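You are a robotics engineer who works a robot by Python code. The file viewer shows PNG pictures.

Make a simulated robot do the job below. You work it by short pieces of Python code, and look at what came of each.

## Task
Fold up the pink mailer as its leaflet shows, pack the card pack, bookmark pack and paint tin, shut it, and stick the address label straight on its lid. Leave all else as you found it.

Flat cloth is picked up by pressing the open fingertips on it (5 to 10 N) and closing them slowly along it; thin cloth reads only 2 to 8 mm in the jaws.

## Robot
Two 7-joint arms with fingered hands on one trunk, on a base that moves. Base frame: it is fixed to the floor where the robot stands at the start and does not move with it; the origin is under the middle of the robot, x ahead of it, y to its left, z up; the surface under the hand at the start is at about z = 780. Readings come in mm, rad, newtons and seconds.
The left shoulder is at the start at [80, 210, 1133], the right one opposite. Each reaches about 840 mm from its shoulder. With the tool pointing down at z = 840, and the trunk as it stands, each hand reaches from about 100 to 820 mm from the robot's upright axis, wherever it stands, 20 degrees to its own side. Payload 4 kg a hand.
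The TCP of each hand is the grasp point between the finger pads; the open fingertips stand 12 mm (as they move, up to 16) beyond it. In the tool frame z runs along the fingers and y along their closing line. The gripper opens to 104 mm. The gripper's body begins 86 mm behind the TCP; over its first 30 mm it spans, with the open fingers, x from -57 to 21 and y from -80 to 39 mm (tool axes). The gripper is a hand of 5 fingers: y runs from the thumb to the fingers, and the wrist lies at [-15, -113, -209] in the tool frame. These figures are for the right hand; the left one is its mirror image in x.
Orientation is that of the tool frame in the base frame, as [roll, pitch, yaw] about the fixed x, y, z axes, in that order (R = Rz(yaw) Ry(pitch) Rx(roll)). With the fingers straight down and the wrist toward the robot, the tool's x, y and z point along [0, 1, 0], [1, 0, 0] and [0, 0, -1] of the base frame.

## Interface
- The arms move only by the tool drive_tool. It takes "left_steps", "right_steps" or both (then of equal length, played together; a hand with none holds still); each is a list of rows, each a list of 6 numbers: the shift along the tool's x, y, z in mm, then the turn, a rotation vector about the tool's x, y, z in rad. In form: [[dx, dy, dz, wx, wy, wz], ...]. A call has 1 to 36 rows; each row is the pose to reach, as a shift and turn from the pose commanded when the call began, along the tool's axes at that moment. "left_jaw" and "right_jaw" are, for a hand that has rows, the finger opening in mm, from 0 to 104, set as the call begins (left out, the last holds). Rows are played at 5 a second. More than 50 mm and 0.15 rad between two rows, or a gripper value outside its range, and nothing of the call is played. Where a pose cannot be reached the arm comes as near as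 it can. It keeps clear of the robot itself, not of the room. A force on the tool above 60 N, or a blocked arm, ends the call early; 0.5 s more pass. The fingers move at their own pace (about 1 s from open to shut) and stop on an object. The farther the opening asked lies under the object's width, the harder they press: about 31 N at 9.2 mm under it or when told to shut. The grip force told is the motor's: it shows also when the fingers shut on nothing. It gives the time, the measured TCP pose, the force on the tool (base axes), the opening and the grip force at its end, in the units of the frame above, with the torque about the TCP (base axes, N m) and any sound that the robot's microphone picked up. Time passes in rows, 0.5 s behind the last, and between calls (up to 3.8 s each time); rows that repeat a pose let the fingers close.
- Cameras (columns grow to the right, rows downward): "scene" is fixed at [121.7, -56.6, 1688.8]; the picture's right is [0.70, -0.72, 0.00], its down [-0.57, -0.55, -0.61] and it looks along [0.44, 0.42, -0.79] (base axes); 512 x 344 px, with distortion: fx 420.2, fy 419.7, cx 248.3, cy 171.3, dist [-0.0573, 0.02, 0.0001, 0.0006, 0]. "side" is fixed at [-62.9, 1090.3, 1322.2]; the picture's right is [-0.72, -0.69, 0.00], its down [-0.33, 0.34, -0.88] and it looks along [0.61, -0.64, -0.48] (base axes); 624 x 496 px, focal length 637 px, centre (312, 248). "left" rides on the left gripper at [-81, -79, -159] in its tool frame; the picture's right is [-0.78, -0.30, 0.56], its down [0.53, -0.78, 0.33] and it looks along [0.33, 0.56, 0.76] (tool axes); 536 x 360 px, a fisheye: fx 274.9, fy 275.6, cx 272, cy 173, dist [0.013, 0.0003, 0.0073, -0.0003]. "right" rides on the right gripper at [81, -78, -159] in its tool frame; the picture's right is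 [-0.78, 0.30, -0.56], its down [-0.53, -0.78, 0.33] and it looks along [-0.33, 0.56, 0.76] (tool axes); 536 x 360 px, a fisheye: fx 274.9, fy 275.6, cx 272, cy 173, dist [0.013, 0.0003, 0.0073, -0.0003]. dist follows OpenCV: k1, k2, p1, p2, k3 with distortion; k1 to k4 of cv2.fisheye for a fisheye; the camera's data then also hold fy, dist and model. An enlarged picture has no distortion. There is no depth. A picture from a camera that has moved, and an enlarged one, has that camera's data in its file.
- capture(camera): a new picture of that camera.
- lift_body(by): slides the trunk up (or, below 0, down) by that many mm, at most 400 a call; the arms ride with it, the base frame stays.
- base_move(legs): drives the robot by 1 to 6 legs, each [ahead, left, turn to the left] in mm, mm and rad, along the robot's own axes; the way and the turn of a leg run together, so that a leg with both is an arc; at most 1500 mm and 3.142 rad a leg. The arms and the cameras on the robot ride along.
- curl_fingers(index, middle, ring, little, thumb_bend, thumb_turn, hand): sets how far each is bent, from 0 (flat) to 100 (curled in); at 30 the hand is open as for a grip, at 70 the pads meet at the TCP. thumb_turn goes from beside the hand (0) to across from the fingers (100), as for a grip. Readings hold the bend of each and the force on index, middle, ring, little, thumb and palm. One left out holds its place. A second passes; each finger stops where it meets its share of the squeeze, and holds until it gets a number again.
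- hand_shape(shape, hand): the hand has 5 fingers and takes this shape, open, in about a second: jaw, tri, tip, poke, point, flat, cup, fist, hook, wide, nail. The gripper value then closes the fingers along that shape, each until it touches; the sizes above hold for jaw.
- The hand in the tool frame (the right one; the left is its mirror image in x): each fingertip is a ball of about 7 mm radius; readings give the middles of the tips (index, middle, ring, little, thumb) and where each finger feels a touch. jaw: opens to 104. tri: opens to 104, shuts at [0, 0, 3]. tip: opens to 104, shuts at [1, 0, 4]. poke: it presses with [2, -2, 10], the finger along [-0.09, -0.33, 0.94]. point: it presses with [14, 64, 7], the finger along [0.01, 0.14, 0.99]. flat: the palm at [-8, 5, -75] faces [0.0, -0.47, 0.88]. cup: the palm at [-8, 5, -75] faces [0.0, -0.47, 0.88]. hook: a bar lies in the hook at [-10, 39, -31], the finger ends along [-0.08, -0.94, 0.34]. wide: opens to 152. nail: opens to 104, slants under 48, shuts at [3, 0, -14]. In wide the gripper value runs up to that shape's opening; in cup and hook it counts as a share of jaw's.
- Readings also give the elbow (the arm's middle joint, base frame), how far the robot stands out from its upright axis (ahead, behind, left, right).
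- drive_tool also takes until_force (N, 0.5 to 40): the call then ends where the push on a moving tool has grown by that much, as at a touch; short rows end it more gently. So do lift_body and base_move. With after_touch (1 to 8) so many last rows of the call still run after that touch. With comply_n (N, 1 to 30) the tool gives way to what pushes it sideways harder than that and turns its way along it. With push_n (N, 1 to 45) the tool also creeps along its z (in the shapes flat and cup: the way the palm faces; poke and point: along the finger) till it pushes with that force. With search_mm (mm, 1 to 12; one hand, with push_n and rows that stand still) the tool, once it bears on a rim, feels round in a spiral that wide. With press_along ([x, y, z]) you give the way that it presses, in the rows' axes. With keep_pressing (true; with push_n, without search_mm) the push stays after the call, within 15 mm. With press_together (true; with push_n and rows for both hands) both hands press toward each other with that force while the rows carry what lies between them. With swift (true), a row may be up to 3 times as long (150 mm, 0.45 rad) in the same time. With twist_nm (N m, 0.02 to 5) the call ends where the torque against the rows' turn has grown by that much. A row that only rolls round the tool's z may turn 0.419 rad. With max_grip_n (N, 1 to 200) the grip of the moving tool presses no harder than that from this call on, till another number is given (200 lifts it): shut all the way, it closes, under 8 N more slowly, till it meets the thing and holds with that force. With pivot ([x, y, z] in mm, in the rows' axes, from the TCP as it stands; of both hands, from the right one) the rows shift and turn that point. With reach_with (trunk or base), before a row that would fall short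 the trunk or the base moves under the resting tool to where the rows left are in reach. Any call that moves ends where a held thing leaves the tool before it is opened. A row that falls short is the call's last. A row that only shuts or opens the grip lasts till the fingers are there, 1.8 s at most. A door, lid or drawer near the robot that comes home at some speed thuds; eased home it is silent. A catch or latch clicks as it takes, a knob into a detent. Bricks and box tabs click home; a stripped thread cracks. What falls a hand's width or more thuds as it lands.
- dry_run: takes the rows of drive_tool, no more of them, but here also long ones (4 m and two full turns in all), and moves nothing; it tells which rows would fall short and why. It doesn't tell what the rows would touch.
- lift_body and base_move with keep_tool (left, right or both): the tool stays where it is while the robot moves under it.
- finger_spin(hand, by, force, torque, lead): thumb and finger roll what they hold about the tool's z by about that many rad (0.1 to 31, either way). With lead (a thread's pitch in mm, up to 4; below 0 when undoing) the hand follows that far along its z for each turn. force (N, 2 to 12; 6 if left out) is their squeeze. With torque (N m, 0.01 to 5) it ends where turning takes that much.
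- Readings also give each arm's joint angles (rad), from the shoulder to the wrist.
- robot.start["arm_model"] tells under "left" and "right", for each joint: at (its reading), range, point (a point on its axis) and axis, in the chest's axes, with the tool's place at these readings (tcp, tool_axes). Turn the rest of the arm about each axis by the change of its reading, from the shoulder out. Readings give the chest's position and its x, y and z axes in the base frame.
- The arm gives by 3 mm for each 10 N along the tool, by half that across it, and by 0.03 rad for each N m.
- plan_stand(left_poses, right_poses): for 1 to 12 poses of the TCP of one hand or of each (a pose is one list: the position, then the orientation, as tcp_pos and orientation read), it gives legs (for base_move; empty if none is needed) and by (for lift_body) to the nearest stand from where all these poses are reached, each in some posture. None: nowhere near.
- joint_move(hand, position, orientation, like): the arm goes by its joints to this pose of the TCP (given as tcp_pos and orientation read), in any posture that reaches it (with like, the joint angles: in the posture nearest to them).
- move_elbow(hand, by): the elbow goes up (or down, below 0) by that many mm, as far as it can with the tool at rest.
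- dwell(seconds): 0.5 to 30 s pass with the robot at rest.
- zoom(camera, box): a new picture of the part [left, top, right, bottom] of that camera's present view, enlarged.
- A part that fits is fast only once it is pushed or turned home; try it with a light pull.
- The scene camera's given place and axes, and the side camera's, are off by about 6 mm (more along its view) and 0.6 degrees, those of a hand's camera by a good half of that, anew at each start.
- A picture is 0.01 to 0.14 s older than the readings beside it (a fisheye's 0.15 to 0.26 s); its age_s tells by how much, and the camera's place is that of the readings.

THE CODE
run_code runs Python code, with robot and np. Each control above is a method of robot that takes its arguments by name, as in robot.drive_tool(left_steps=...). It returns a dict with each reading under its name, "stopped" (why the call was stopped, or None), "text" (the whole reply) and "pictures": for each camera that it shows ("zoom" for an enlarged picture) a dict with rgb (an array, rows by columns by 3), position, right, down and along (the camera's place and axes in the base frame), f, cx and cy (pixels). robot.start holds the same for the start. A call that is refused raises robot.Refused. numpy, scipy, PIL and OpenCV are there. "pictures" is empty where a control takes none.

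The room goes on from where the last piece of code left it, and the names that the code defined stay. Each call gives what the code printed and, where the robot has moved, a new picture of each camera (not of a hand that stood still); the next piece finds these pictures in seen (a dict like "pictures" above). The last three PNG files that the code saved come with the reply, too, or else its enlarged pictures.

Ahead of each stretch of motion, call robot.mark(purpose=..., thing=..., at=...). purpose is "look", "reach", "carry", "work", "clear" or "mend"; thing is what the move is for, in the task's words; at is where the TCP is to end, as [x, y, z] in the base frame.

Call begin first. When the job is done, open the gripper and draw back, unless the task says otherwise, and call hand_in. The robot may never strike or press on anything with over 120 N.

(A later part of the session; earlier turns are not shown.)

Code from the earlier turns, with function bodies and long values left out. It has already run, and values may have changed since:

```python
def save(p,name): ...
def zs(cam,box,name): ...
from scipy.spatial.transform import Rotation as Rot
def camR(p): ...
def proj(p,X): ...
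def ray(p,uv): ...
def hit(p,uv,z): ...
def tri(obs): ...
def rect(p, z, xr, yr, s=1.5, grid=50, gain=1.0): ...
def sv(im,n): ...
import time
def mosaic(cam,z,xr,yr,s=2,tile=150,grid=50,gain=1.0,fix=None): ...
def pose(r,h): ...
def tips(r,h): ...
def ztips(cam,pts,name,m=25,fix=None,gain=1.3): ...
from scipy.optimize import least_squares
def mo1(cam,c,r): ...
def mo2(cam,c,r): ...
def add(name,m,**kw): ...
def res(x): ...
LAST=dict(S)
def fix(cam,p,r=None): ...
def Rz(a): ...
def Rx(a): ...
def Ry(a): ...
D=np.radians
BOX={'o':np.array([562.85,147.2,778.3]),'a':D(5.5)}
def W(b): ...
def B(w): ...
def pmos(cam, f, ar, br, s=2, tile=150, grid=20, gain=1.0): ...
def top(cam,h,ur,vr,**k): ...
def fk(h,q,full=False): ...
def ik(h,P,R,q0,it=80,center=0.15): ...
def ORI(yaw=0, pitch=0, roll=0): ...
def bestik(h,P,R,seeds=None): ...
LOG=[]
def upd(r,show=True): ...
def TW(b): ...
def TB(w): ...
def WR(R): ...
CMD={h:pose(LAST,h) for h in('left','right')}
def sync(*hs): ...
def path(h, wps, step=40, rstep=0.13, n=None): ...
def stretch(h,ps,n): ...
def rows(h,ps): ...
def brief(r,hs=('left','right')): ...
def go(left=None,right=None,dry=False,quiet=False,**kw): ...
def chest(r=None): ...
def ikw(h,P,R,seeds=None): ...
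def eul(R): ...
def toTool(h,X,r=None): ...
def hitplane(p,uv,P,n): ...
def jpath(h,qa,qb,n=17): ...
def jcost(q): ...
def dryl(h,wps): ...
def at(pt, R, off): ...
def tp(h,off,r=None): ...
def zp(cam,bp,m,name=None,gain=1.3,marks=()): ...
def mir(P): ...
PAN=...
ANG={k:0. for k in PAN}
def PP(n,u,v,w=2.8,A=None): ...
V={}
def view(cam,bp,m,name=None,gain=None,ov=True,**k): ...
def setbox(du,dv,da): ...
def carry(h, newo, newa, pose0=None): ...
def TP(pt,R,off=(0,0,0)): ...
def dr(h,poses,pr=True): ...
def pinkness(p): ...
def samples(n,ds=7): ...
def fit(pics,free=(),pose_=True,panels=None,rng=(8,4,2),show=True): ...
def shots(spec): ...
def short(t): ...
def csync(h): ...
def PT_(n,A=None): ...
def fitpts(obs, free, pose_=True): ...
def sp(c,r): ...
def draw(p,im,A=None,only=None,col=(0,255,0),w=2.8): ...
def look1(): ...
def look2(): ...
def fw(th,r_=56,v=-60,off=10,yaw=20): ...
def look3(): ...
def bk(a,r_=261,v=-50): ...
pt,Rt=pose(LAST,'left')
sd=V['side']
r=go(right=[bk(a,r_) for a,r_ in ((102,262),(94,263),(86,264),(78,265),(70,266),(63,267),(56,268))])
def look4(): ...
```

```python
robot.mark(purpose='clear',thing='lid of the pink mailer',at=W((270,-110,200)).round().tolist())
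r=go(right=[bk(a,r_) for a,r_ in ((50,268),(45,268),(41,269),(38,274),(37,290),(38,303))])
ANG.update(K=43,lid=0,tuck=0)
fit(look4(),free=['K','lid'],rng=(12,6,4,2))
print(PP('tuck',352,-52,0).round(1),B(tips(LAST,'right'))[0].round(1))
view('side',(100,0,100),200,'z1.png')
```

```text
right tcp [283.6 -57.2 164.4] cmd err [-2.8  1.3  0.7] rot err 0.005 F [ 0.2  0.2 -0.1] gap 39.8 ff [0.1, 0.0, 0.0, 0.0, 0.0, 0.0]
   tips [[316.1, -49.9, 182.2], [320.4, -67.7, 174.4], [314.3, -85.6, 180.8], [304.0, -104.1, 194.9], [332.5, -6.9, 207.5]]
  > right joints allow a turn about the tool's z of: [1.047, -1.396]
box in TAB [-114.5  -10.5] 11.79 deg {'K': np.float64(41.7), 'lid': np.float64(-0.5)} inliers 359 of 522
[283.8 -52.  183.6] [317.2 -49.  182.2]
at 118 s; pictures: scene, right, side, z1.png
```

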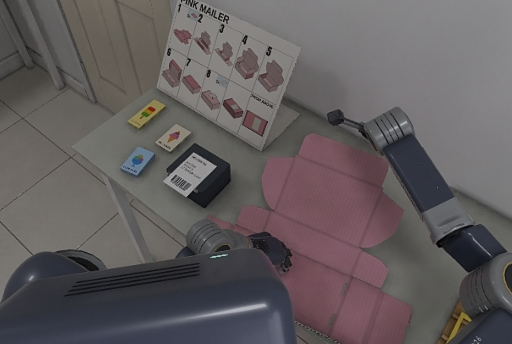

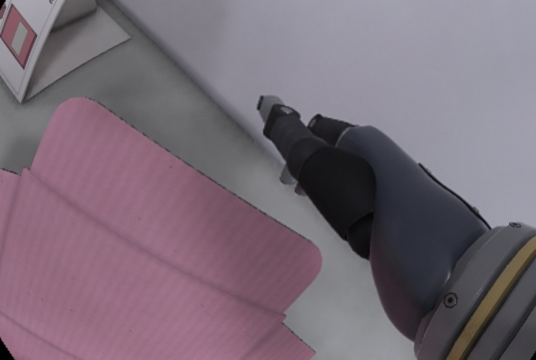

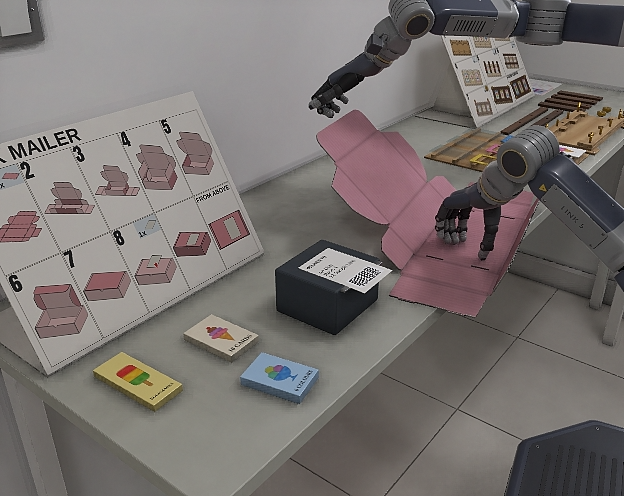

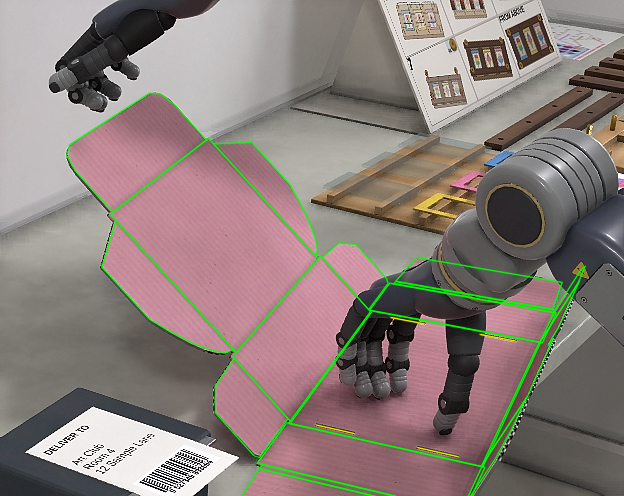

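```python
pr=path('right',[(W((280,-85,200)),WR(ORI(0,0))),(W((200,-160,185)),WR(ORI(0,0))),(W((115,-185,135)),WR(ORI(0,0)))],step=40)
robot.mark(purpose='reach',thing='right back ear of the pink mailer',at=pr[-1][0].round().tolist())
r=go(right=pr,quiet=True)
r=upd(robot.hand_shape(shape='jaw',hand='right')); print(r['right_fingertips'])
T=tips(LAST,'right'); pt,Rt=pose(LAST,'right')
pS,_=ztips('side',np.vstack([T,pt-Rt[:,2]*130]),'z1.png',m=14,fix=fix,gain=1.6); pS=fix('side',pS)
pL,_=ztips('left',np.vstack([T,pt-Rt[:,2]*130]),'z2.png',m=20,fix=fix); pL=fix('left',pL)
```

```text
[[6.5, 56.7, 2.8], [-10.7, 58.8, 2.9], [-27.0, 56.8, 0.4], [-43.8, 58.1, -20.2], [3.7, -54.5, 2.9]]
side [[180.6, 393.6], [188.6, 381.5], [205.6, 365.6], [219.1, 306.7], [450.6, 431.3], [355.1, 77.9]]
Traceback (most recent call last):
  File "code66", line 8, in <module>
    pL,_=ztips('left',np.vstack([T,pt-Rt[:,2]*130]),'z2.png',m=20,fix=fix); pL=fix('left',pL)
         ~~~~~^^^^^^^^^^^^^^^^^^^^^^^^^^^^^^^^^^^^^^^^^^^^^^^^^^^^^^^^^^^^
  File "code10", line 11, in ztips
    p=robot.zoom(camera=cam,box=[int(max(l,0)),int(max(t,0)),int(min(r,Ww)),int(min(b,Hh))])['pictures']['zoom']
      ~~~~~~~~~~^^^^^^^^^^^^^^^^^^^^^^^^^^^^^^^^^^^^^^^^^^^^^^^^^^^^^^^^^^^^^^^^^^^^^^^^^^^^
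Refused: -31 is not a number from 0 to 360
at 121 s; pictures: scene, right, side, z1.png
```

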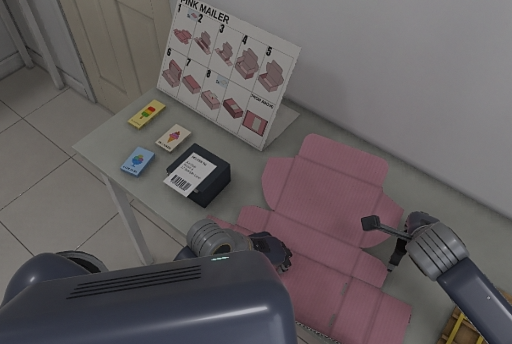

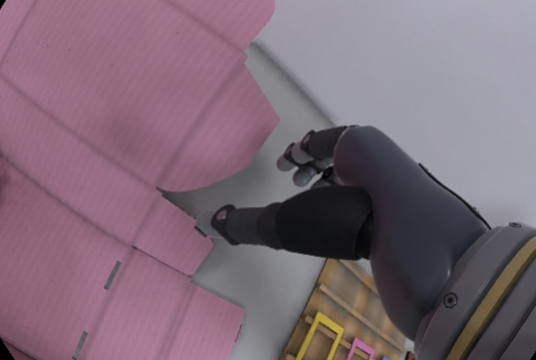

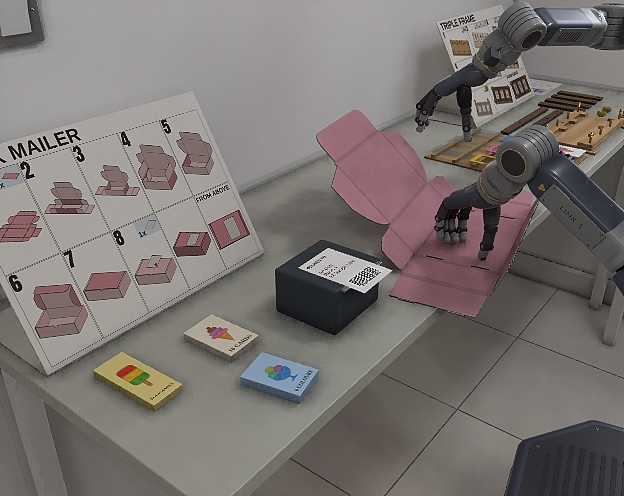

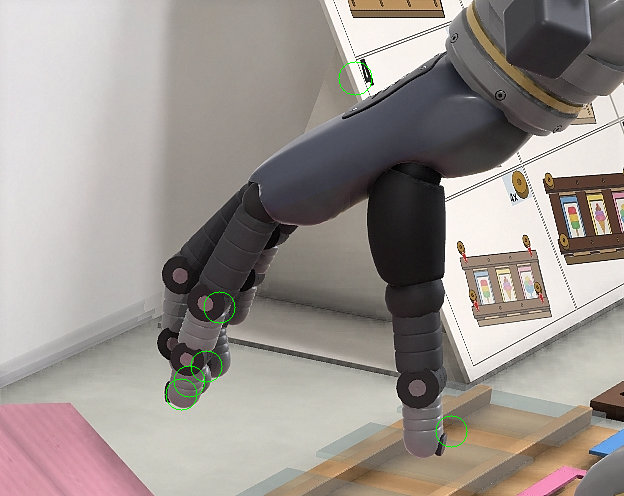

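```python
for nm,uv,xo in [('idx MCP',(258,203),18),('idx PIP',(205,303),17),('idx DIP',(186,359),15),('idx tip',(181,393),6.5),('mid PIP',(178,275),-1),('mid DIP',(168,345),-2),('th base',(405,170),10),('th MCP',(415,298),15),('th IP',(418,387),25),('flange',(505,70),-15),('palm top',(330,128),-5),('palm bot',(340,215),10)]:
    print(nm,toTool('right',hitplane(pS,uv,pt+Rt[:,0]*xo,Rt[:,0])).round(1))
for l in LOG[::1]:
    pass
seen_=set()
for l in LOG:
    for h in('left','right'):
        k=(h,l[h+'_shape'],tuple(l[h+'_bend']))
        if k not in seen_ and l[h+'_shape'] in('jaw','nail'):
            seen_.add(k)
            if len(seen_)%4==0: print(k,l[h+'_finger_gap'],l[h+'_fingertips'])
pR,_=ztips('right',T,'z2.png',m=40,fix=fix)
```

```text
idx MCP [ 18.   28.7 -82.1]
idx PIP [ 17.   46.8 -39.4]
idx DIP [ 15.   53.2 -14.7]
idx tip [ 6.5 56.6  2.5]
mid PIP [ -1.   64.3 -43.9]
mid DIP [ -2.   66.3 -14.1]
th base [ 10.  -25.7 -99.6]
th MCP [ 15.  -36.5 -51.9]
th IP [ 25.  -44.1 -20. ]
flange [ -15.   -53.8 -135.5]
palm top [  -5.     9.  -108.7]
palm bot [ 10.   -2.3 -79.2]
('right', 'nail', (67.0, 93.0, 95.0, 96.0, 46.0, 100.0)) 36.1 [[2.0, 24.8, -14.0], [-8.8, -4.5, -47.3], [-25.3, -7.1, -54.9], [-36.3, -8.1, -62.1], [0.5, -26.3, -15.1]]
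('left', 'jaw', (51.0, 51.0, 51.0, 51.0, 50.0, 100.0)) 50.5 [[-6.4, 32.2, 3.5], [11.1, 31.4, 3.1], [26.9, 33.8, 0.0], [43.8, 34.9, -12.2], [0.8, -33.1, 3.5]]
('left', 'jaw', (32.0, 31.0, 32.0, 34.0, 37.0, 98.0)) 93.9 [[-5.5, 54.7, 4.7], [11.3, 56.7, 4.3], [27.5, 57.1, 1.4], [42.5, 55.1, -17.9], [0.7, -55.9, 2.5]]
('right', 'nail', (50.0, 93.0, 95.0, 96.0, 38.0, 100.0)) 60.0 [[0.2, 36.3, -4.4], [-8.8, -4.5, -47.3], [-25.3, -7.1, -54.9], [-36.3, -8.1, -62.1], [0.2, -37.8, -5.8]]
('left', 'jaw', (52.0, 51.0, 50.0, 51.0, 51.0, 100.0)) 48.9 [[-6.0, 29.9, 4.0], [11.0, 31.8, 4.6], [27.1, 32.9, 0.5], [42.4, 34.5, -11.9], [0.0, -33.4, 3.1]]
('left', 'jaw', (51.0, 50.0, 50.0, 51.0, 51.0, 100.0)) 49.1 [[-5.9, 31.6, 3.8], [10.5, 32.6, 4.2], [27.1, 32.9, 0.5], [42.4, 34.5, -11.9], [-0.1, -33.2, 2.9]]
('left', 'jaw', (49.0, 51.0, 50.0, 51.0, 50.0, 100.0)) 51.0 [[-6.1, 34.0, 3.9], [11.2, 31.8, 4.0], [27.1, 32.9, 0.5], [42.4, 34.5, -11.9], [0.5, -32.3, 2.7]]
right [[243.6, 98.5], [278.9, 119.0], [312.6, 143.2], [382.7, 146.9], [138.3, 409.1]]
at 121 s; pictures: z2.png
```

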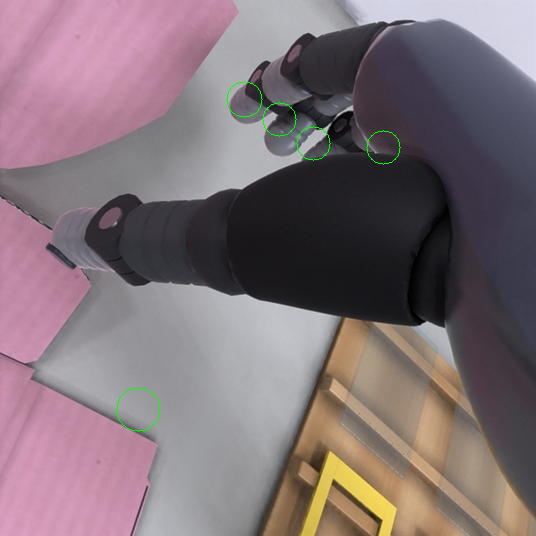

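```python
from scipy.optimize import minimize, fsolve
from functools import lru_cache
MCP=[(10,27,-82),(-9,27,-82),(-27,22,-84),(-42,17,-84),(-2,-33,-98)]
LEN=[(48,26,17),(51,31,17),(50,31,17),(44,22,17),(48.5,32,23)]
def finger(i,tip):
    m=np.array(MCP[i],float); L=LEN[i]; tip=np.array(tip,float)
    def pts(q):
        a=[q[0],q[0]+q[1],q[0]+1.68*q[1]] if i<4 else [q[0],q[0]-0.45*q[1],q[0]-1.45*q[1]]
        P=[m[1:]]
        for l,t in zip(L,a): P.append(P[-1]+l*np.array([np.cos(t),np.sin(t)]))
        return np.array(P)
    s=least_squares(lambda q:pts(q)[-1]-tip[1:],[1.0,0.7] if i<4 else [2.0,0.5],bounds=([-1,0],[3.5,2]))
    P=pts(s.x); P+=np.outer([0,.3,.7,1],tip[1:]-P[-1]); xs=m[0]+(tip[0]-m[0])*np.array([0,.5,.8,1])
    return np.c_[xs,P]
def hand(h,tp_):
    T=np.array(tp_,float).copy()
    if h=='left': T[:,0]*=-1
    Sg=[];lab=[]
    def cap(a,b,ra,rb,nm,ds=4):
        n=max(2,int(np.linalg.norm(np.array(b)-a)/ds)+1)
        for t in np.linspace(0,1,n): Sg.append(np.r_[np.array(a)+(np.array(b)-np.array(a))*t,ra+(rb-ra)*t]); lab.append(nm)
    for i,nm in enumerate(['idx','mid','ring','lit','th']):
        P=finger(i,T[i]); rr=[9.5,9,8.3,7.8] if i<4 else [17,12,10.5,9]
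        for j in range(3): cap(P[j],P[j+1],rr[j],rr[j+1],nm+str(j+1),3 if j==2 else 5)
        if i<4: cap(np.array([-15+(MCP[i][0]+16)*.8,-40,-122]),P[0]+[0,-6,-5],19,13,'palm',8)
    cap(np.array([-15,-58,-138]),[-15,-85,-172],42,45,'flange',12); cap(np.array([-15,-113,-209]),[-15,-114,-210],68,68,'wrist')
    cap(np.array([15,-80,-165]),[87,-88,-173],10,10,'stalk',10); cap(np.array([87,-88,-173]),[87,-88,-174],30,30,'cam')
    Sg=np.array(Sg)
    if h=='left': Sg[:,0]*=-1
    return Sg,np.array(lab)
def place(H,ps):  # spheres in the box frame
    return B(ps[0]+H[0][:,:3]@ps[1].T),H[0][:,3]
PE={}
for n in PAN:
    P=np.array(PAN[n][3],float); PE[n]=(P,np.roll(P,-1,0)-P)
def pdist(n,X,A):
    R,t=PT_(n,A); Y=(X-t)@R; P,E=PE[n]; d=Y[:,None,:2]-P[None]
    s=np.clip((d*E).sum(-1)/(E*E).sum(-1),0,1); de=np.linalg.norm(d-s[...,None]*E,axis=-1).min(1)
    cr=((P[:,1][None]>Y[:,1:2])!=((P+E)[:,1][None]>Y[:,1:2]))&(Y[:,0:1]<P[:,0]+(Y[:,1:2]-P[:,1])*E[:,0]/np.where(E[:,1]==0,1e-9,E[:,1]))
    ins=cr.sum(1)%2==1; dz=np.abs(Y[:,2]-1.4)-1.4
    return np.where(ins,dz,np.hypot(de,np.maximum(dz,0))),Y
def clear(H,ps,A=None,panels=None,top_=4):
    X,rad=place(H,ps); out=[]
    for n in (panels or PAN):
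        d,Y=pdist(n,X,A or ANG); d=d-rad; i=d.argmin(); out.append((round(float(d[i]),1),n,str(H[1][i])))
    d=X[:,2]-rad; ok=TB(W(X))[:,0]>-177-rad*.5
    if ok.any(): i=np.where(ok,d,1e3).argmin(); out.append((round(float(d[i]),1),'table',str(H[1][i])))
    return sorted(out)[:top_]
def hh(H1,p1,H2,p2):
    X,r=place(H1,p1); Y,q=place(H2,p2); d=np.linalg.norm(X[:,None]-Y[None],axis=-1)-r[:,None]-q[None]; i,j=np.unravel_index(d.argmin(),d.shape)
    return round(float(d[i,j]),1),str(H1[1][i]),str(H2[1][j])
CL={'F':227,'K':227,'lid':211,'tuck':201,'dL':136,'dR':136,'oL':152,'oR':152,'sL':144,'sR':144,'iL':144,'iR':144,'eFL':63,'eFR':63,'eKL':63,'eKR':63}
MX={k:0. for k in CL}; MX['F']=142; MX['K']=104
def mom(n,th,mx):
    c=CL[n]/227
    if th>=mx: return c*(min(14*th,230) if th<90 else 200)
    rest=0.48*mx*min(1,mx/60)**.5 if mx>16 else 0
    return c*max(-230,(min(14*mx,230) if mx<90 else 190)*(th-rest)/max(mx-rest,1e-3) if mx>0 else 14*th)
AREA={}
for n in PAN:
    P,E=PE[n]; cr=P[:,0]*(P+E)[:,1]-P[:,1]*(P+E)[:,0]; a=cr.sum()/2; AREA[n]=(abs(a)*4.4e-6,((2*P+E)*cr[:,None]).sum(0)/(6*a))
def sim(H,poses,dof,panels,A=None,M=None,sub=3,pairs=(),pr=True,extra=None,start=None):
    A=dict(A or ANG); M=dict(M or MX); prev=start or poses[0]; log=[]
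    for ps in poses:
        rv=Rot.from_matrix(prev[1].T@ps[1]).as_rotvec(); ns=max(sub,int(np.linalg.norm(ps[0]-prev[0])/3))
        for t in np.arange(1,ns+1)/ns:
            X,rad=place(H,(prev[0]+(ps[0]-prev[0])*t,prev[1]@Rot.from_rotvec(rv*t).as_matrix()))
            if extra is not None: X=np.vstack([X,extra[0]]); rad=np.r_[rad,extra[1]]
            near={n:np.where(pdist(n,X,A)[0]-rad<14)[0] for n in panels}
            x0=np.array([A[n] for n in dof])
            def E(x):
                Aa=dict(A); e=0
                for n,v,v0 in zip(dof,x,x0):
                    Aa[n]=v; e+=(mom(n,v0,M[n])+4*mom(n,(v+v0)/2,M[n])+mom(n,v,M[n]))/6*D(v-v0)+0.002*(v-v0)**2
                for n in panels:
                    R,tt=PT_(n,Aa); e+=AREA[n][0]*(R@np.r_[AREA[n][1],1.4]+tt)[2]
                    if len(near[n]): e+=4*(np.minimum(pdist(n,X[near[n]],Aa)[0]-rad[near[n]],0)**2).sum()
                for a,b in pairs:
                    R,tt=PT_(a,Aa); Y=EP[a]@R.T+tt
                    e+=4*(np.minimum((Y[:,2]-2.8) if b=='flat' else pdist(b,Y,Aa)[0]-1.4,0)**2).sum()
                return e
            s=minimize(E,x0,method='L-BFGS-B',bounds=[(v-9,v+9) for v in x0],options={'maxiter':25,'eps':1e-3})
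            for n,v in zip(dof,s.x): A[n]=v; M[n]=max(M[n],v)
        prev=ps; c=[]
        for n in panels:
            d,Y=pdist(n,X,A); d=d-rad; i=d.argmin()
            if d[i]<1 and i<len(H[1]): c.append((n,str(H[1][i]),Y[i,:2].round().tolist()))
        log.append(dict(A))
        if pr: print({n:round(A[n]) for n in dof},c,clear(H,ps,A,[n for n in PAN if n not in panels],1))
    return A,M,log
EP={}
for n in PAN:
    P,E_=PE[n]; Q=np.vstack([p+e*t for p,e in zip(P,E_) for t in np.arange(0,1,1/max(1,int(np.linalg.norm(e)/6)))]); EP[n]=np.c_[Q,np.full(len(Q),1.4)]
def jaw(g,h='right'):
    y=g/2+7; T=np.array([[6,y,3.6],[-11,y,4],[-27.5,y+1,0.3],[-43,y+2-4*g/104,-12-7*max(0,(g-40)/64)],[0,-y-1,3]])
    if h=='left': T[:,0]*=-1
    return T
HL=hand('left',LAST['left_fingertips']); print(clear(HL,pose(LAST,'left')))
for g in(104,50,25): print(g,[finger(i,jaw(g)[i])[1:3,1:].round().tolist() for i in range(5)])
print(finger(0,[2,24.8,-14]).round(),finger(4,[.5,-26.3,-15.1]).round())
```

```text
[(2.0, 'base', 'idx3'), (4.8, 'table', 'idx3'), (27.7, 'oL', 'th3'), (31.4, 'F', 'th2')]
104 [[[44.0, -37.0], [53.0, -12.0]], [[60.0, -43.0], [64.0, -12.0]], [[55.0, -47.0], [62.0, -17.0]], [[52.0, -57.0], [58.0, -36.0]], [[-46.0, -51.0], [-54.0, -20.0]]]
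50 [[[44.0, -37.0], [40.0, -11.0]], [[52.0, -38.0], [44.0, -8.0]], [[50.0, -43.0], [44.0, -12.0]], [[44.0, -49.0], [42.0, -27.0]], [[-42.0, -50.0], [-42.0, -18.0]]]
25 [[[37.0, -35.0], [30.0, -10.0]], [[46.0, -34.0], [33.0, -6.0]], [[44.0, -39.0], [34.0, -10.0]], [[38.0, -45.0], [32.0, -24.0]], [[-34.0, -50.0], [-30.0, -18.0]]]
[[ 10.  27. -82.]
 [  6.  54. -42.]
 [  4.  41. -19.]
 [  2.  25. -14.]] [[ -2. -33. -98.]
 [ -1. -52. -53.]
 [  0. -48. -22.]
 [  0. -26. -15.]]
at 121 s; pictures: none, as the robot has not moved
```

```python
def earpt(wall,side,th,ph,r_,s_,off):
    t,f=D(th),D(ph); sg=1 if wall=='K' else -1
    w=np.array([sg*np.cos(t),0,np.sin(t)]); n=np.array([-sg*np.sin(t),0,np.cos(t)]); o=np.array([0,side,0.])
    e=np.cos(f)*o+np.sin(f)*n; m=-np.sin(f)*o+np.cos(f)*n
    return np.array([sg*74.5,side*113.7,1.4])+r_*w+s_*e-off*m
J25=jaw(25); HR=hand('right',J25); IX=J25[0]
for k in('bx','by','bz','lid','tuck'): ANG[k]=0.
MX['K']=102
def planK(yaw0=15,pitch=-10,r_=46,s_=52,side=-1,IX=IX):
    out=[]
    for ph,th in [(-8,42),(5,46),(20,55),(40,57),(60,52),(80,46),(100,39),(120,33),(140,29),(160,27),(175,26)]:
        out.append(at(earpt('K',side,th,ph,r_,s_,9.5),ORI(-side*np.interp(ph,[0,120],[yaw0,0]),np.interp(ph,[40,120],[pitch,0])),IX))
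    return out
ps=planK()
print(clear(HR,ps[0]))
t0=time.time(); A,M,log=sim(HR,ps,['K','eKR','lid'],['K','eKR','lid','dR'],pairs=[('eKR','flat')]); print(time.time()-t0)
print([hh(HR,p,HL,pose(LAST,'left')) for p in ps[-3:]])
```

```text
[(3.0, 'eKR', 'th3'), (3.1, 'dR', 'idx1'), (11.6, 'table', 'mid3'), (16.6, 'oR', 'th3')]
{'K': 44, 'eKR': 0, 'lid': -1} [] [(11.6, 'table', 'mid3')]
{'K': 49, 'eKR': 3, 'lid': -1} [('eKR', 'idx2', [142.0, -161.0])] [(22.9, 'table', 'mid3')]
{'K': 60, 'eKR': 15, 'lid': 0} [('eKR', 'idx3', [121.0, -165.0])] [(36.0, 'table', 'mid3')]
{'K': 58, 'eKR': 39, 'lid': 0} [('eKR', 'idx3', [121.0, -165.0])] [(43.4, 'oR', 'mid3')]
{'K': 60, 'eKR': 55, 'lid': 0} [('eKR', 'idx3', [136.0, -158.0])] [(51.5, 'oR', 'mid3')]
{'K': 49, 'eKR': 81, 'lid': -1} [('eKR', 'idx3', [136.0, -163.0])] [(57.9, 'oR', 'mid3')]
{'K': 41, 'eKR': 101, 'lid': -1} [('eKR', 'idx3', [136.0, -167.0])] [(60.5, 'oR', 'mid3')]
{'K': 35, 'eKR': 121, 'lid': -1} [('eKR', 'idx3', [123.0, -164.0])] [(57.0, 'base', 'th3')]
{'K': 31, 'eKR': 141, 'lid': -1} [('eKR', 'idx3', [122.0, -164.0])] [(48.1, 'base', 'th3')]
{'K': 29, 'eKR': 161, 'lid': -1} [('eKR', 'idx3', [121.0, -165.0])] [(34.9, 'base', 'th3')]
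{'K': 28, 'eKR': 177, 'lid': -1} [('eKR', 'idx3', [121.0, -165.0])] [(22.9, 'base', 'th3')]
10.235791683197021
[(63.6, 'cam', 'wrist'), (52.5, 'cam', 'flange'), (44.5, 'cam', 'flange')]
at 121 s; pictures: none, as the robot has not moved
```

```python
J30=jaw(30); HR=hand('right',J30); IX=J30[0]
ps=planK(IX=IX,s_=54)
def shift(p,d): return (p[0]+Rz(BOX['a'])@np.array(d,float),p[1])
pa=path('right',[shift(ps[0],(0,-38,60)),shift(ps[0],(0,-36,2))],step=25); keep=CMD['right']; CMD['right']=pa[-1]; pa+=path('right',[ps[0]],step=13); CMD['right']=keep
print([clear(HR,p,top_=1)[0] for p in pa])
go(right=pa+ps[1:],dry=True)
r=go(right=pa,right_jaw=30); print(r['right_fingertips'])
view('right',(120,-150,30),60,'z1.png')
```

```text
[(43.3, 'dR', 'idx3'), (40.8, 'dR', 'idx2'), (40.9, 'eKR', 'idx3'), (24.3, 'eKR', 'idx3'), (13.1, 'eKR', 'idx3'), (13.3, 'eKR', 'idx3'), (6.7, 'eKR', 'idx3'), (5.9, 'eKR', 'idx3'), (4.0, 'eKR', 'idx2')]
19 rows: every row is in reach
right fingertips at the last pose, as now bent (base frame): [[605.0, 112.0, 814.0], [612.0, 96.0, 814.0], [614.0, 80.0, 817.0], [619.0, 64.0, 837.0], [498.0, 77.0, 813.0]]
right tcp [  99.5 -174.1   26.8] cmd err [-1.8  3.  -0.2] rot err 0.005 F [-0.6  0.7 -0.7] gap 28.8 ff [0.0, 0.0, 0.0, 0.0, 0.0, 0.1]
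   tips [[119.1, -163.0, 19.4], [122.4, -179.5, 19.1], [127.6, -194.8, 23.4], [136.5, -208.2, 34.4], [76.4, -180.3, 27.7]]
  > right joints allow a turn about the tool's z of: [2.793, -2.967]
[[5.7, 22.8, 3.5], [-11.1, 21.8, 4.0], [-27.2, 22.2, -0.4], [-42.5, 25.4, -12.0], [-0.1, -23.7, 3.2]]
at 124 s; pictures: scene, right, side, z1.png
```

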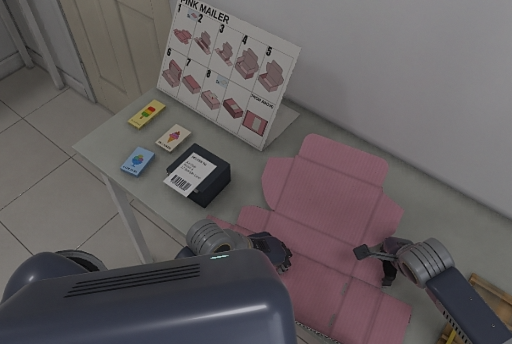

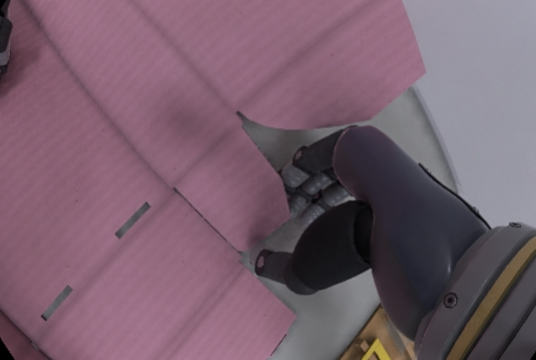

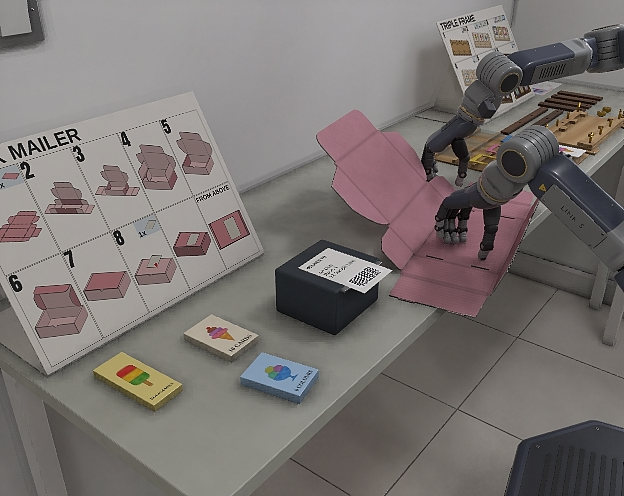

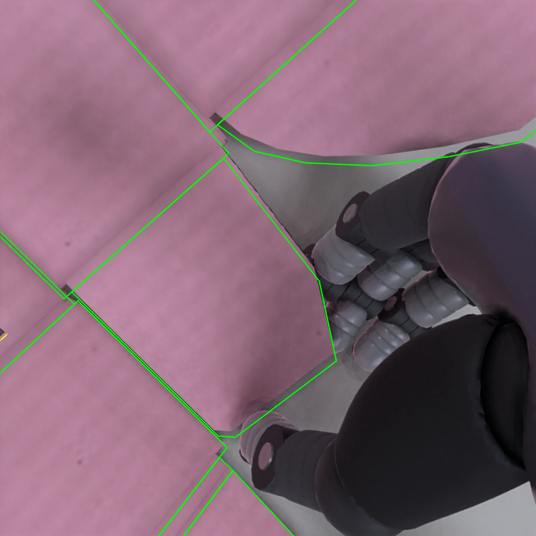

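```python
robot.mark(purpose='work',thing='right back ear of the pink mailer (fold in)',at=ps[-1][0].round().tolist())
r=go(right=path('right',ps[1:8],step=13))
ANG.update(K=35,eKR=118)
def lookR(): return shots([('side',(130,0,100),170),('left',(40,-80,40),130),('scene',(120,0,80),170),('right',(80,-70,30),90)])
fit(lookR(),free=['K'],rng=(10,6,4,2),panels=['lid','tuck','dL','dR','eKL','iR','oR','F','eFR'])
view('right',(80,-90,40),60,'z1.png'); view('left',(80,-90,40),70,'z2.png');view('side',(80,-90,40),70,'z3.png');
```

```text
right tcp [ 60.9 -99.6  74.4] cmd err [-2.2  1.4  1.1] rot err 0.003 F [-0.2 -1.1  1. ] gap 29.0 ff [0.7, 0.0, 0.1, 0.0, 0.0, 0.1]
   tips [[83.7, -93.8, 71.0], [82.7, -110.6, 70.4], [83.1, -126.7, 74.8], [86.3, -142.1, 86.4], [37.2, -99.7, 71.1]]
  > right joints allow a turn about the tool's z of: [1.745, -4.014]
box in TAB [-114.2  -10.8] 11.86 deg {'K': np.float64(40.1)} inliers 202 of 261
at 127 s; pictures: scene, right, side, z1.png, z2.png, z3.png
```

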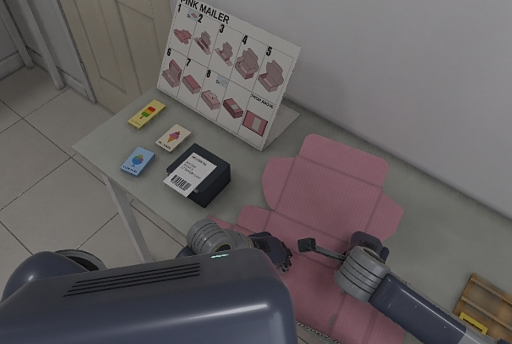

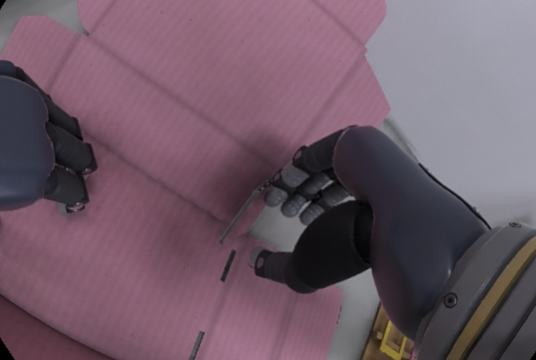

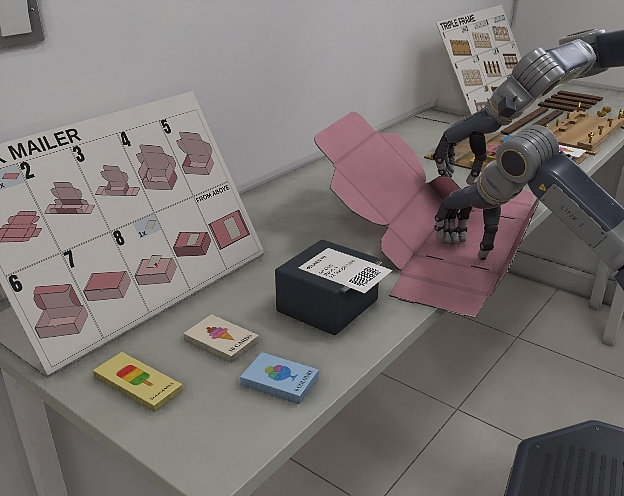

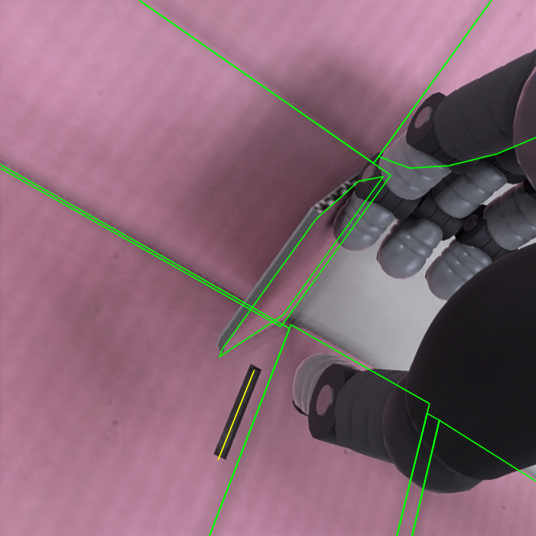

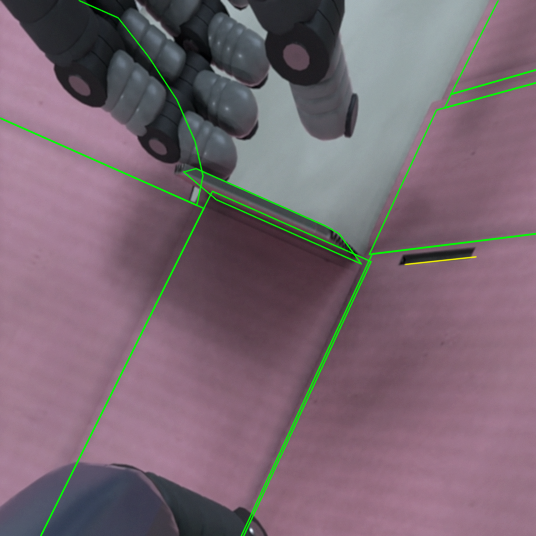

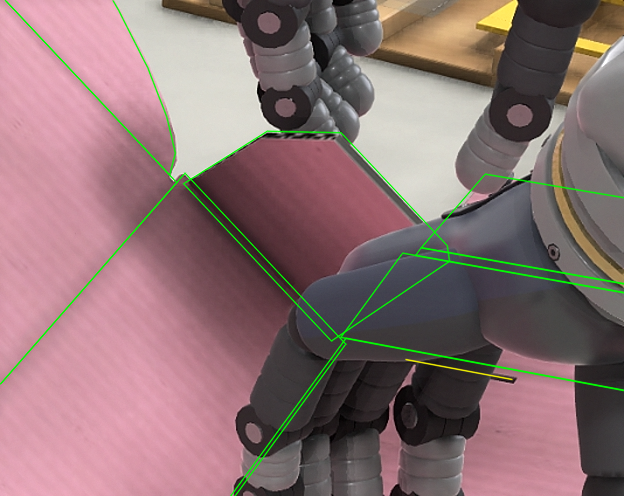

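```python
pr=[at(earpt('K',-1,th,ph,r_,52,9.5),ORI(0,0),IX) for ph,th,r_ in [(132,37,43),(144,37,42),(156,36,42),(167,36,42),(176,35,42)]]
r=go(right=path('right',pr,step=13))
ANG.update(K=37,eKR=170)
fit(lookR(),free=['K'],rng=(10,6,4,2),panels=['lid','tuck','dL','dR','eKL','iR','oR','F','eFR'])
view('right',(100,-80,30),50,'z1.png'); view('left',(100,-80,30),60,'z2.png');view('side',(100,-80,30),60,'z3.png');
```

```text
right tcp [ 78.8 -66.6  39.6] cmd err [-0.6  1.9 -0.2] rot err 0.003 F [-0.3 -0.3  0.7] gap 27.2 ff [0.5, 0.0, 0.0, 0.0, 0.1, 0.1]
   tips [[99.9, -60.4, 36.2], [100.6, -77.7, 35.6], [101.0, -93.8, 40.0], [104.2, -109.1, 51.6], [55.1, -66.7, 36.3]]
  > right joints allow a turn about the tool's z of: [1.92, -3.84]
box in TAB [-112.9   -9.9] 11.81 deg {'K': np.float64(38.7)} inliers 64 of 138
at 128 s; pictures: scene, right, side, z1.png, z2.png, z3.png
```

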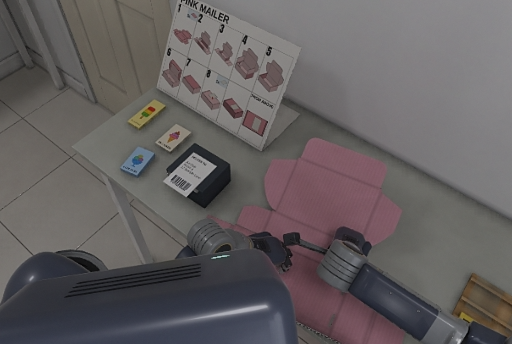

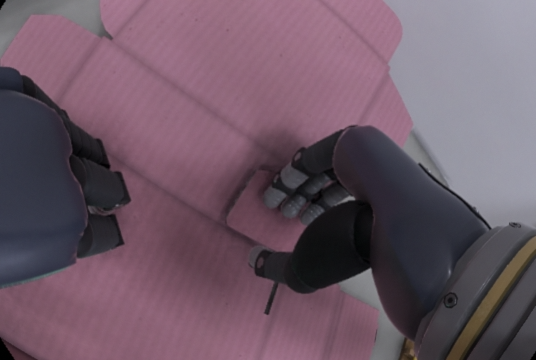

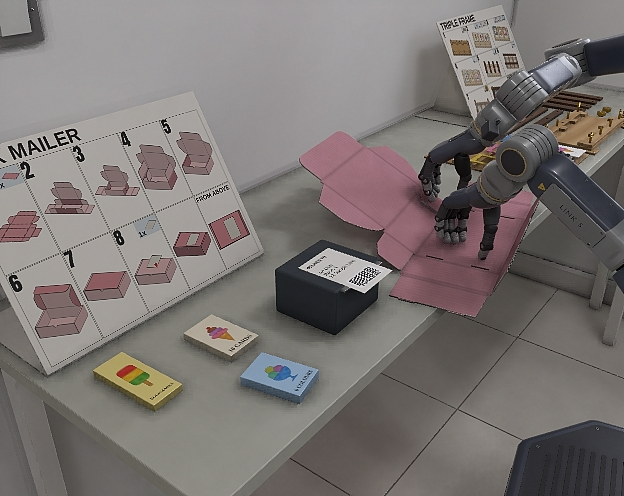

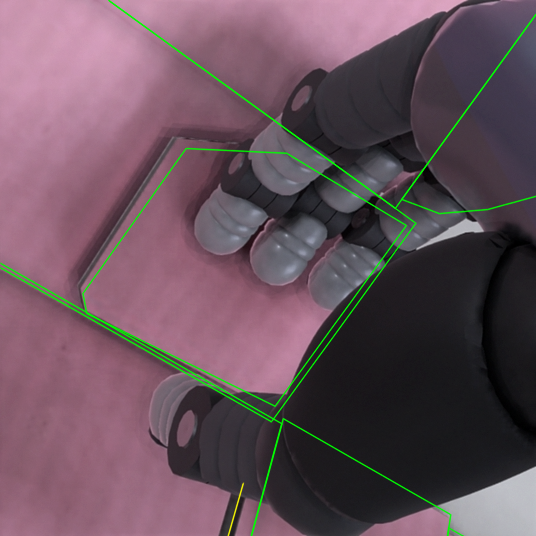

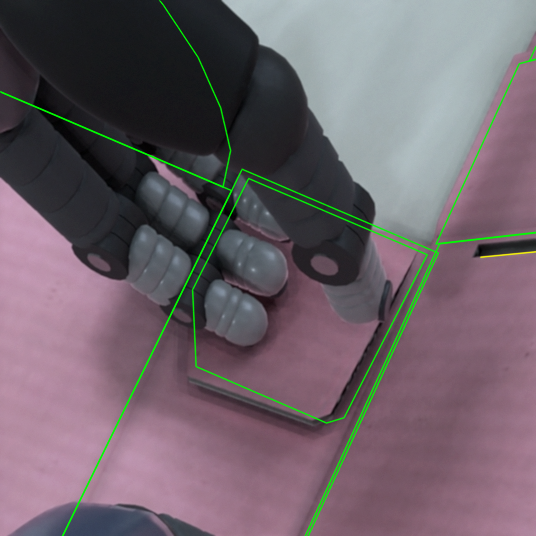

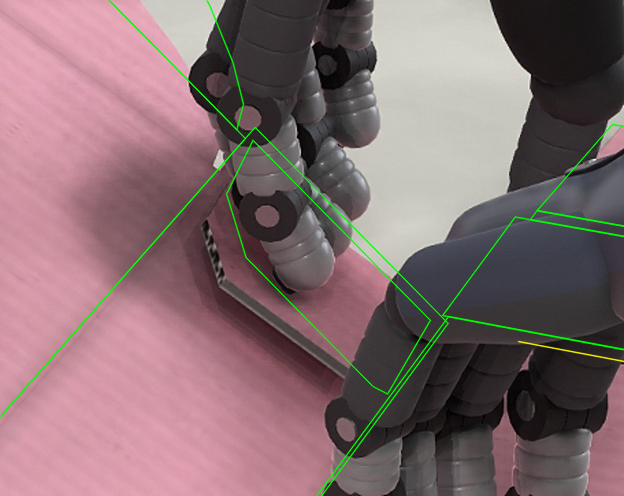

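```python
ANG.update(K=32)
PF=['lid','tuck','dL','dR','eKL','iR','oR','F','eFR']
fit(lookR(),free=['K','lid'],rng=(12,6,4,2),panels=PF)
fitpts([(V['side'],(220,280),'eKR',125,-184,0),(V['right'],(178,139),'eKR',125,-184,0),(V['left'],(188,378),'eKR',125,-184,0)],['eKR'],pose_=False)
pr=[at(earpt('K',-1,th,ph,r_,52,9.5),ORI(0,0),IX) for ph,th,r_ in [(177,31,42),(178,28,42),(178,28,42)]]
r=go(right=pr)
ANG.update(K=28,eKR=175); fit(lookR(),free=['K','lid'],rng=(12,6,4,2),panels=PF); view('side',(100,-80,30),50,'z3.png')
pr=[at(earpt('K',-1,th,ph,r_,52,9.5),ORI(0,0),IX) for ph,th,r_ in [(165,35,42),(145,38,43),(125,39,44),(105,40,45),(85,41,46),(68,41,48)]]
r=go(right=path('right',pr,step=20))
ANG.update(K=41,eKR=83); fit(lookR(),free=['K','lid'],rng=(12,6,4,2),panels=PF)
view('right',(80,-110,40),55,'z1.png'); view('left',(80,-110,40),60,'z2.png');
```

```text
box in TAB [-114.1  -10.4] 11.79 deg {'K': np.float64(29.7), 'lid': np.float64(-1.8)} inliers 194 of 274
box in TAB [-114.1  -10.4] 11.79 deg {'eKR': 173.4} res [0.6 0.5 4.5]
right tcp [ 81.5 -67.   34.8] cmd err [-2.8  1.1  0.1] rot err 0.004 F [-1.4 -0.3  2.5] gap 29.8 ff [1.6, 0.0, 0.0, 0.0, 0.0, 0.1]
   tips [[102.6, -61.3, 31.3], [103.3, -78.0, 30.8], [103.7, -94.1, 35.2], [106.9, -109.4, 46.8], [57.8, -67.1, 31.5]]
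  > right joints allow a turn about the tool's z of: [1.92, -3.84]
box in TAB [-113.4  -11.1] 11.98 deg {'K': np.float64(21.8), 'lid': np.float64(-2.8)} inliers 194 of 311
right tcp [  58.5 -147.    71.8] cmd err [-0.9  1.   1.6] rot err 0.004 F [-0.5 -0.5  0.4] gap 28.1 ff [0.0, 0.0, 0.0, 0.0, 0.0, 0.1]
   tips [[80.4, -141.0, 68.3], [80.3, -158.2, 67.8], [80.7, -174.3, 72.2], [83.8, -189.6, 83.7], [34.8, -147.1, 68.5]]
  > right joints allow a turn about the tool's z of: [1.745, -4.014]
box in TAB [-113.8  -10. ] 11.90 deg {'K': np.float64(24.4), 'lid': np.float64(24.0)} inliers 97 of 177
at 131 s; pictures: scene, right, side, z3.png, z1.png, z2.png
```

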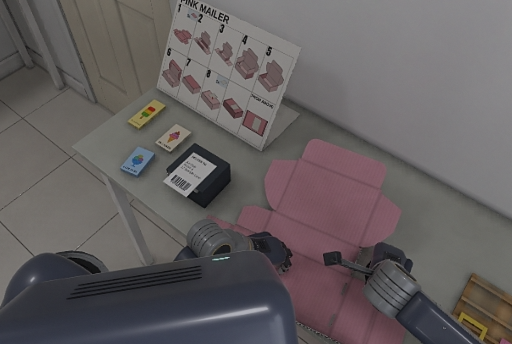

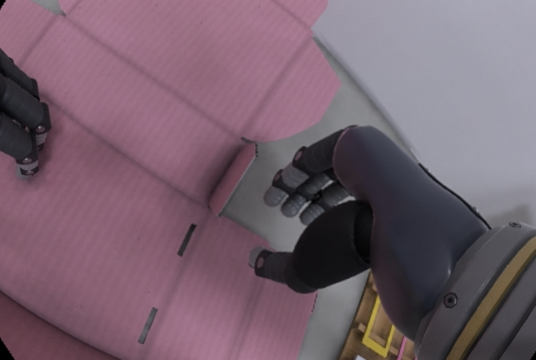

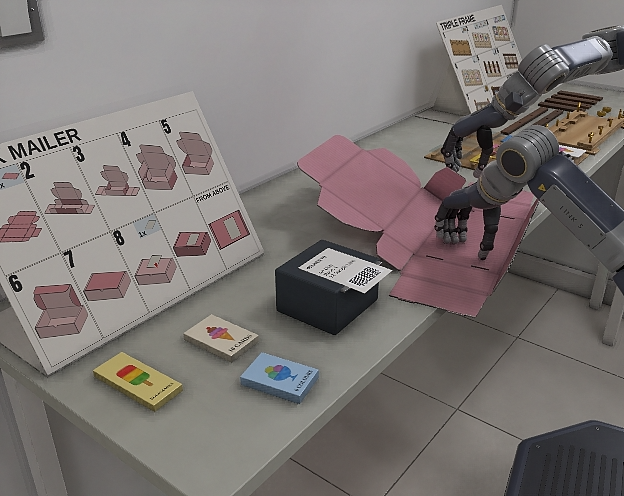

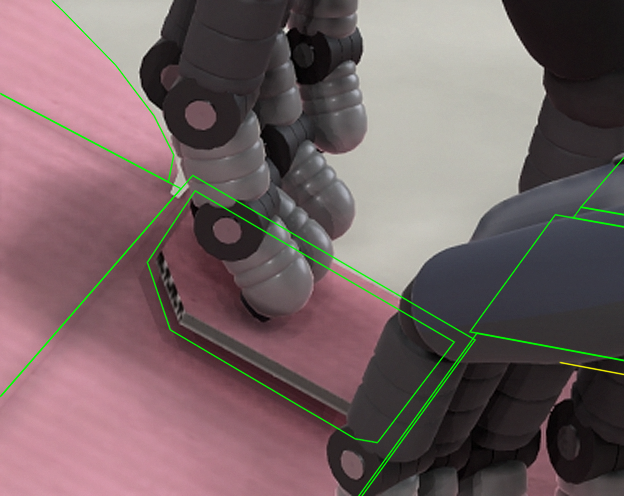

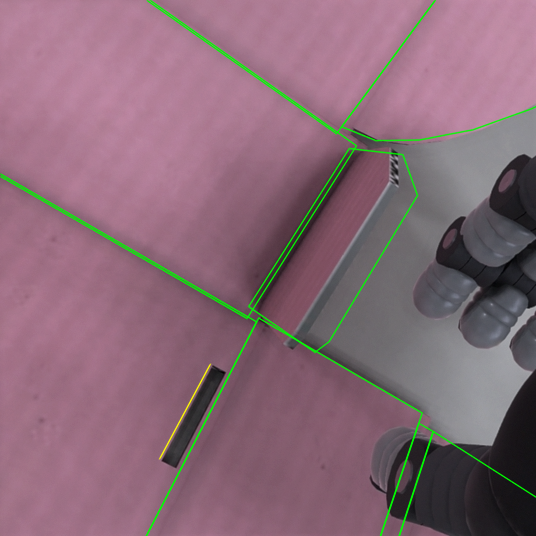

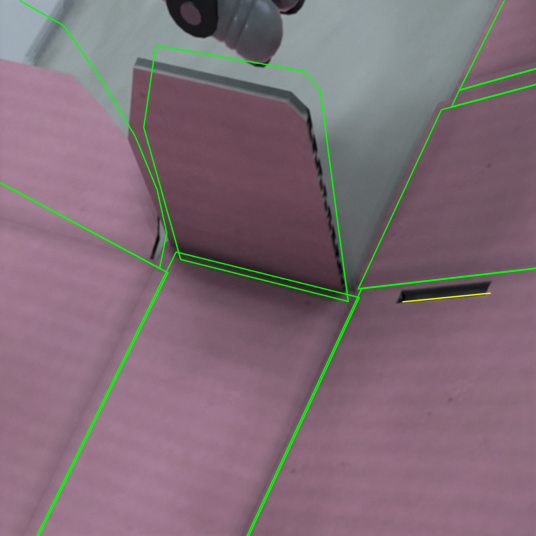

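```python
ANG.update(K=28,lid=-2,eKR=90); fit(lookR(),free=['K','lid'],rng=(8,4,2),panels=PF)
fitpts([(V['left'],(135,67),'eKR',125,-184),(V['left'],(290,101),'eKR',82,-184),(V['right'],(390,185),'eKR',125,-184),(V['right'],(285,342),'eKR',82,-184)],['eKR'],pose_=False)
MX['eKR']=175
CL.update({k:42 for k in('eFL','eFR','eKL','eKR')})
fit(shots([('right',(-85,-40,30),110),('left',(-85,-20,30),110),('side',(-85,0,30),130)]),free=['F'],pose_=False,panels=['F','eFR','eFL'],rng=(4,2))
J80=jaw(70); HR2=hand('right',J80); IX2=J80[0]
def planF(side=-1,IX=IX2,r_=42,s_=52):
    out=[]
    for ph,th,yaw,pit in [(-10,69,10,18),(5,72,10,18),(20,79,10,15),(40,79,10,14),(60,75,10,14),(80,71,10,14),(100,67,8,14),(120,63,5,14),(140,60,0,14),(160,58,0,14),(176,57,0,14)]:
        out.append(at(earpt('F',side,th,ph,r_,s_,9.5),ORI(-side*yaw,pit),IX))
    return out
ps=planF(); print(clear(HR2,ps[0]))
A,M,log=sim(HR2,ps,['F','eFR'],['F','eFR'],pairs=[('eFR','flat')])
print([hh(HR2,p,HL,pose(LAST,'left')) for p in ps[-3:]])
go(right=path('right',ps),dry=True);
```

```text
box in TAB [-113.9  -10.9] 11.89 deg {'K': np.float64(28.0), 'lid': np.float64(-2.1)} inliers 211 of 311
box in TAB [-113.9  -10.9] 11.89 deg {'eKR': 91.7} res [4.9 4.2 2.4 0.7]
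box in TAB [-113.9  -10.9] 11.89 deg {'F': np.float64(68.8)} inliers 35 of 65
[(-5.0, 'eFR', 'mid2'), (25.8, 'table', 'mid3'), (33.6, 'oR', 'mid3'), (36.8, 'sR', 'mid3')]
{'F': 70, 'eFR': 3} [('eFR', 'mid2', [-128.0, -178.0])] [(25.8, 'table', 'mid3')]
{'F': 77, 'eFR': 11} [('eFR', 'mid2', [-129.0, -181.0])] [(31.1, 'oR', 'mid3')]
{'F': 82, 'eFR': 21} [('eFR', 'mid2', [-131.0, -183.0])] [(33.3, 'oR', 'mid3')]
{'F': 84, 'eFR': 40} [('eFR', 'idx2', [-135.0, -164.0])] [(36.6, 'oR', 'mid3')]
{'F': 77, 'eFR': 63} [('eFR', 'idx2', [-134.0, -168.0])] [(41.4, 'oR', 'mid3')]
{'F': 71, 'eFR': 82} [('eFR', 'idx2', [-132.0, -172.0])] [(46.3, 'oR', 'mid3')]
{'F': 66, 'eFR': 100} [('eFR', 'idx2', [-131.0, -174.0])] [(49.7, 'oR', 'mid3')]
{'F': 62, 'eFR': 119} [('eFR', 'idx3', [-116.0, -166.0])] [(50.4, 'base', 'mid3')]
{'F': 59, 'eFR': 139} [('eFR', 'idx3', [-116.0, -166.0])] [(47.1, 'base', 'mid3')]
{'F': 57, 'eFR': 159} [('eFR', 'idx3', [-116.0, -166.0])] [(40.2, 'base', 'mid3')]
{'F': 56, 'eFR': 175} [('eFR', 'idx3', [-116.0, -166.0])] [(34.5, 'base', 'mid3')]
[(48.0, 'cam', 'cam'), (55.7, 'cam', 'cam'), (65.9, 'cam', 'cam')]
16 rows: right hand would fall short: row 6, 13 (row 6: joint 2 at its end (1 is at the shoulder); short by 12.0 mm and 0.017 rad; another posture of the arm reaches the last pose; with reach_with the robot looks for a place from which the rows are in reach)
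right fingertips at the last pose, as now bent (base frame): [[367.0, 35.0, 817.0], [372.0, 19.0, 817.0], [376.0, 4.0, 821.0], [381.0, -12.0, 833.0], [327.0, 17.0, 807.0]]
at 131 s; pictures: scene, side, 953_zoom.png, 955_zoom.png, 957_zoom.png
```

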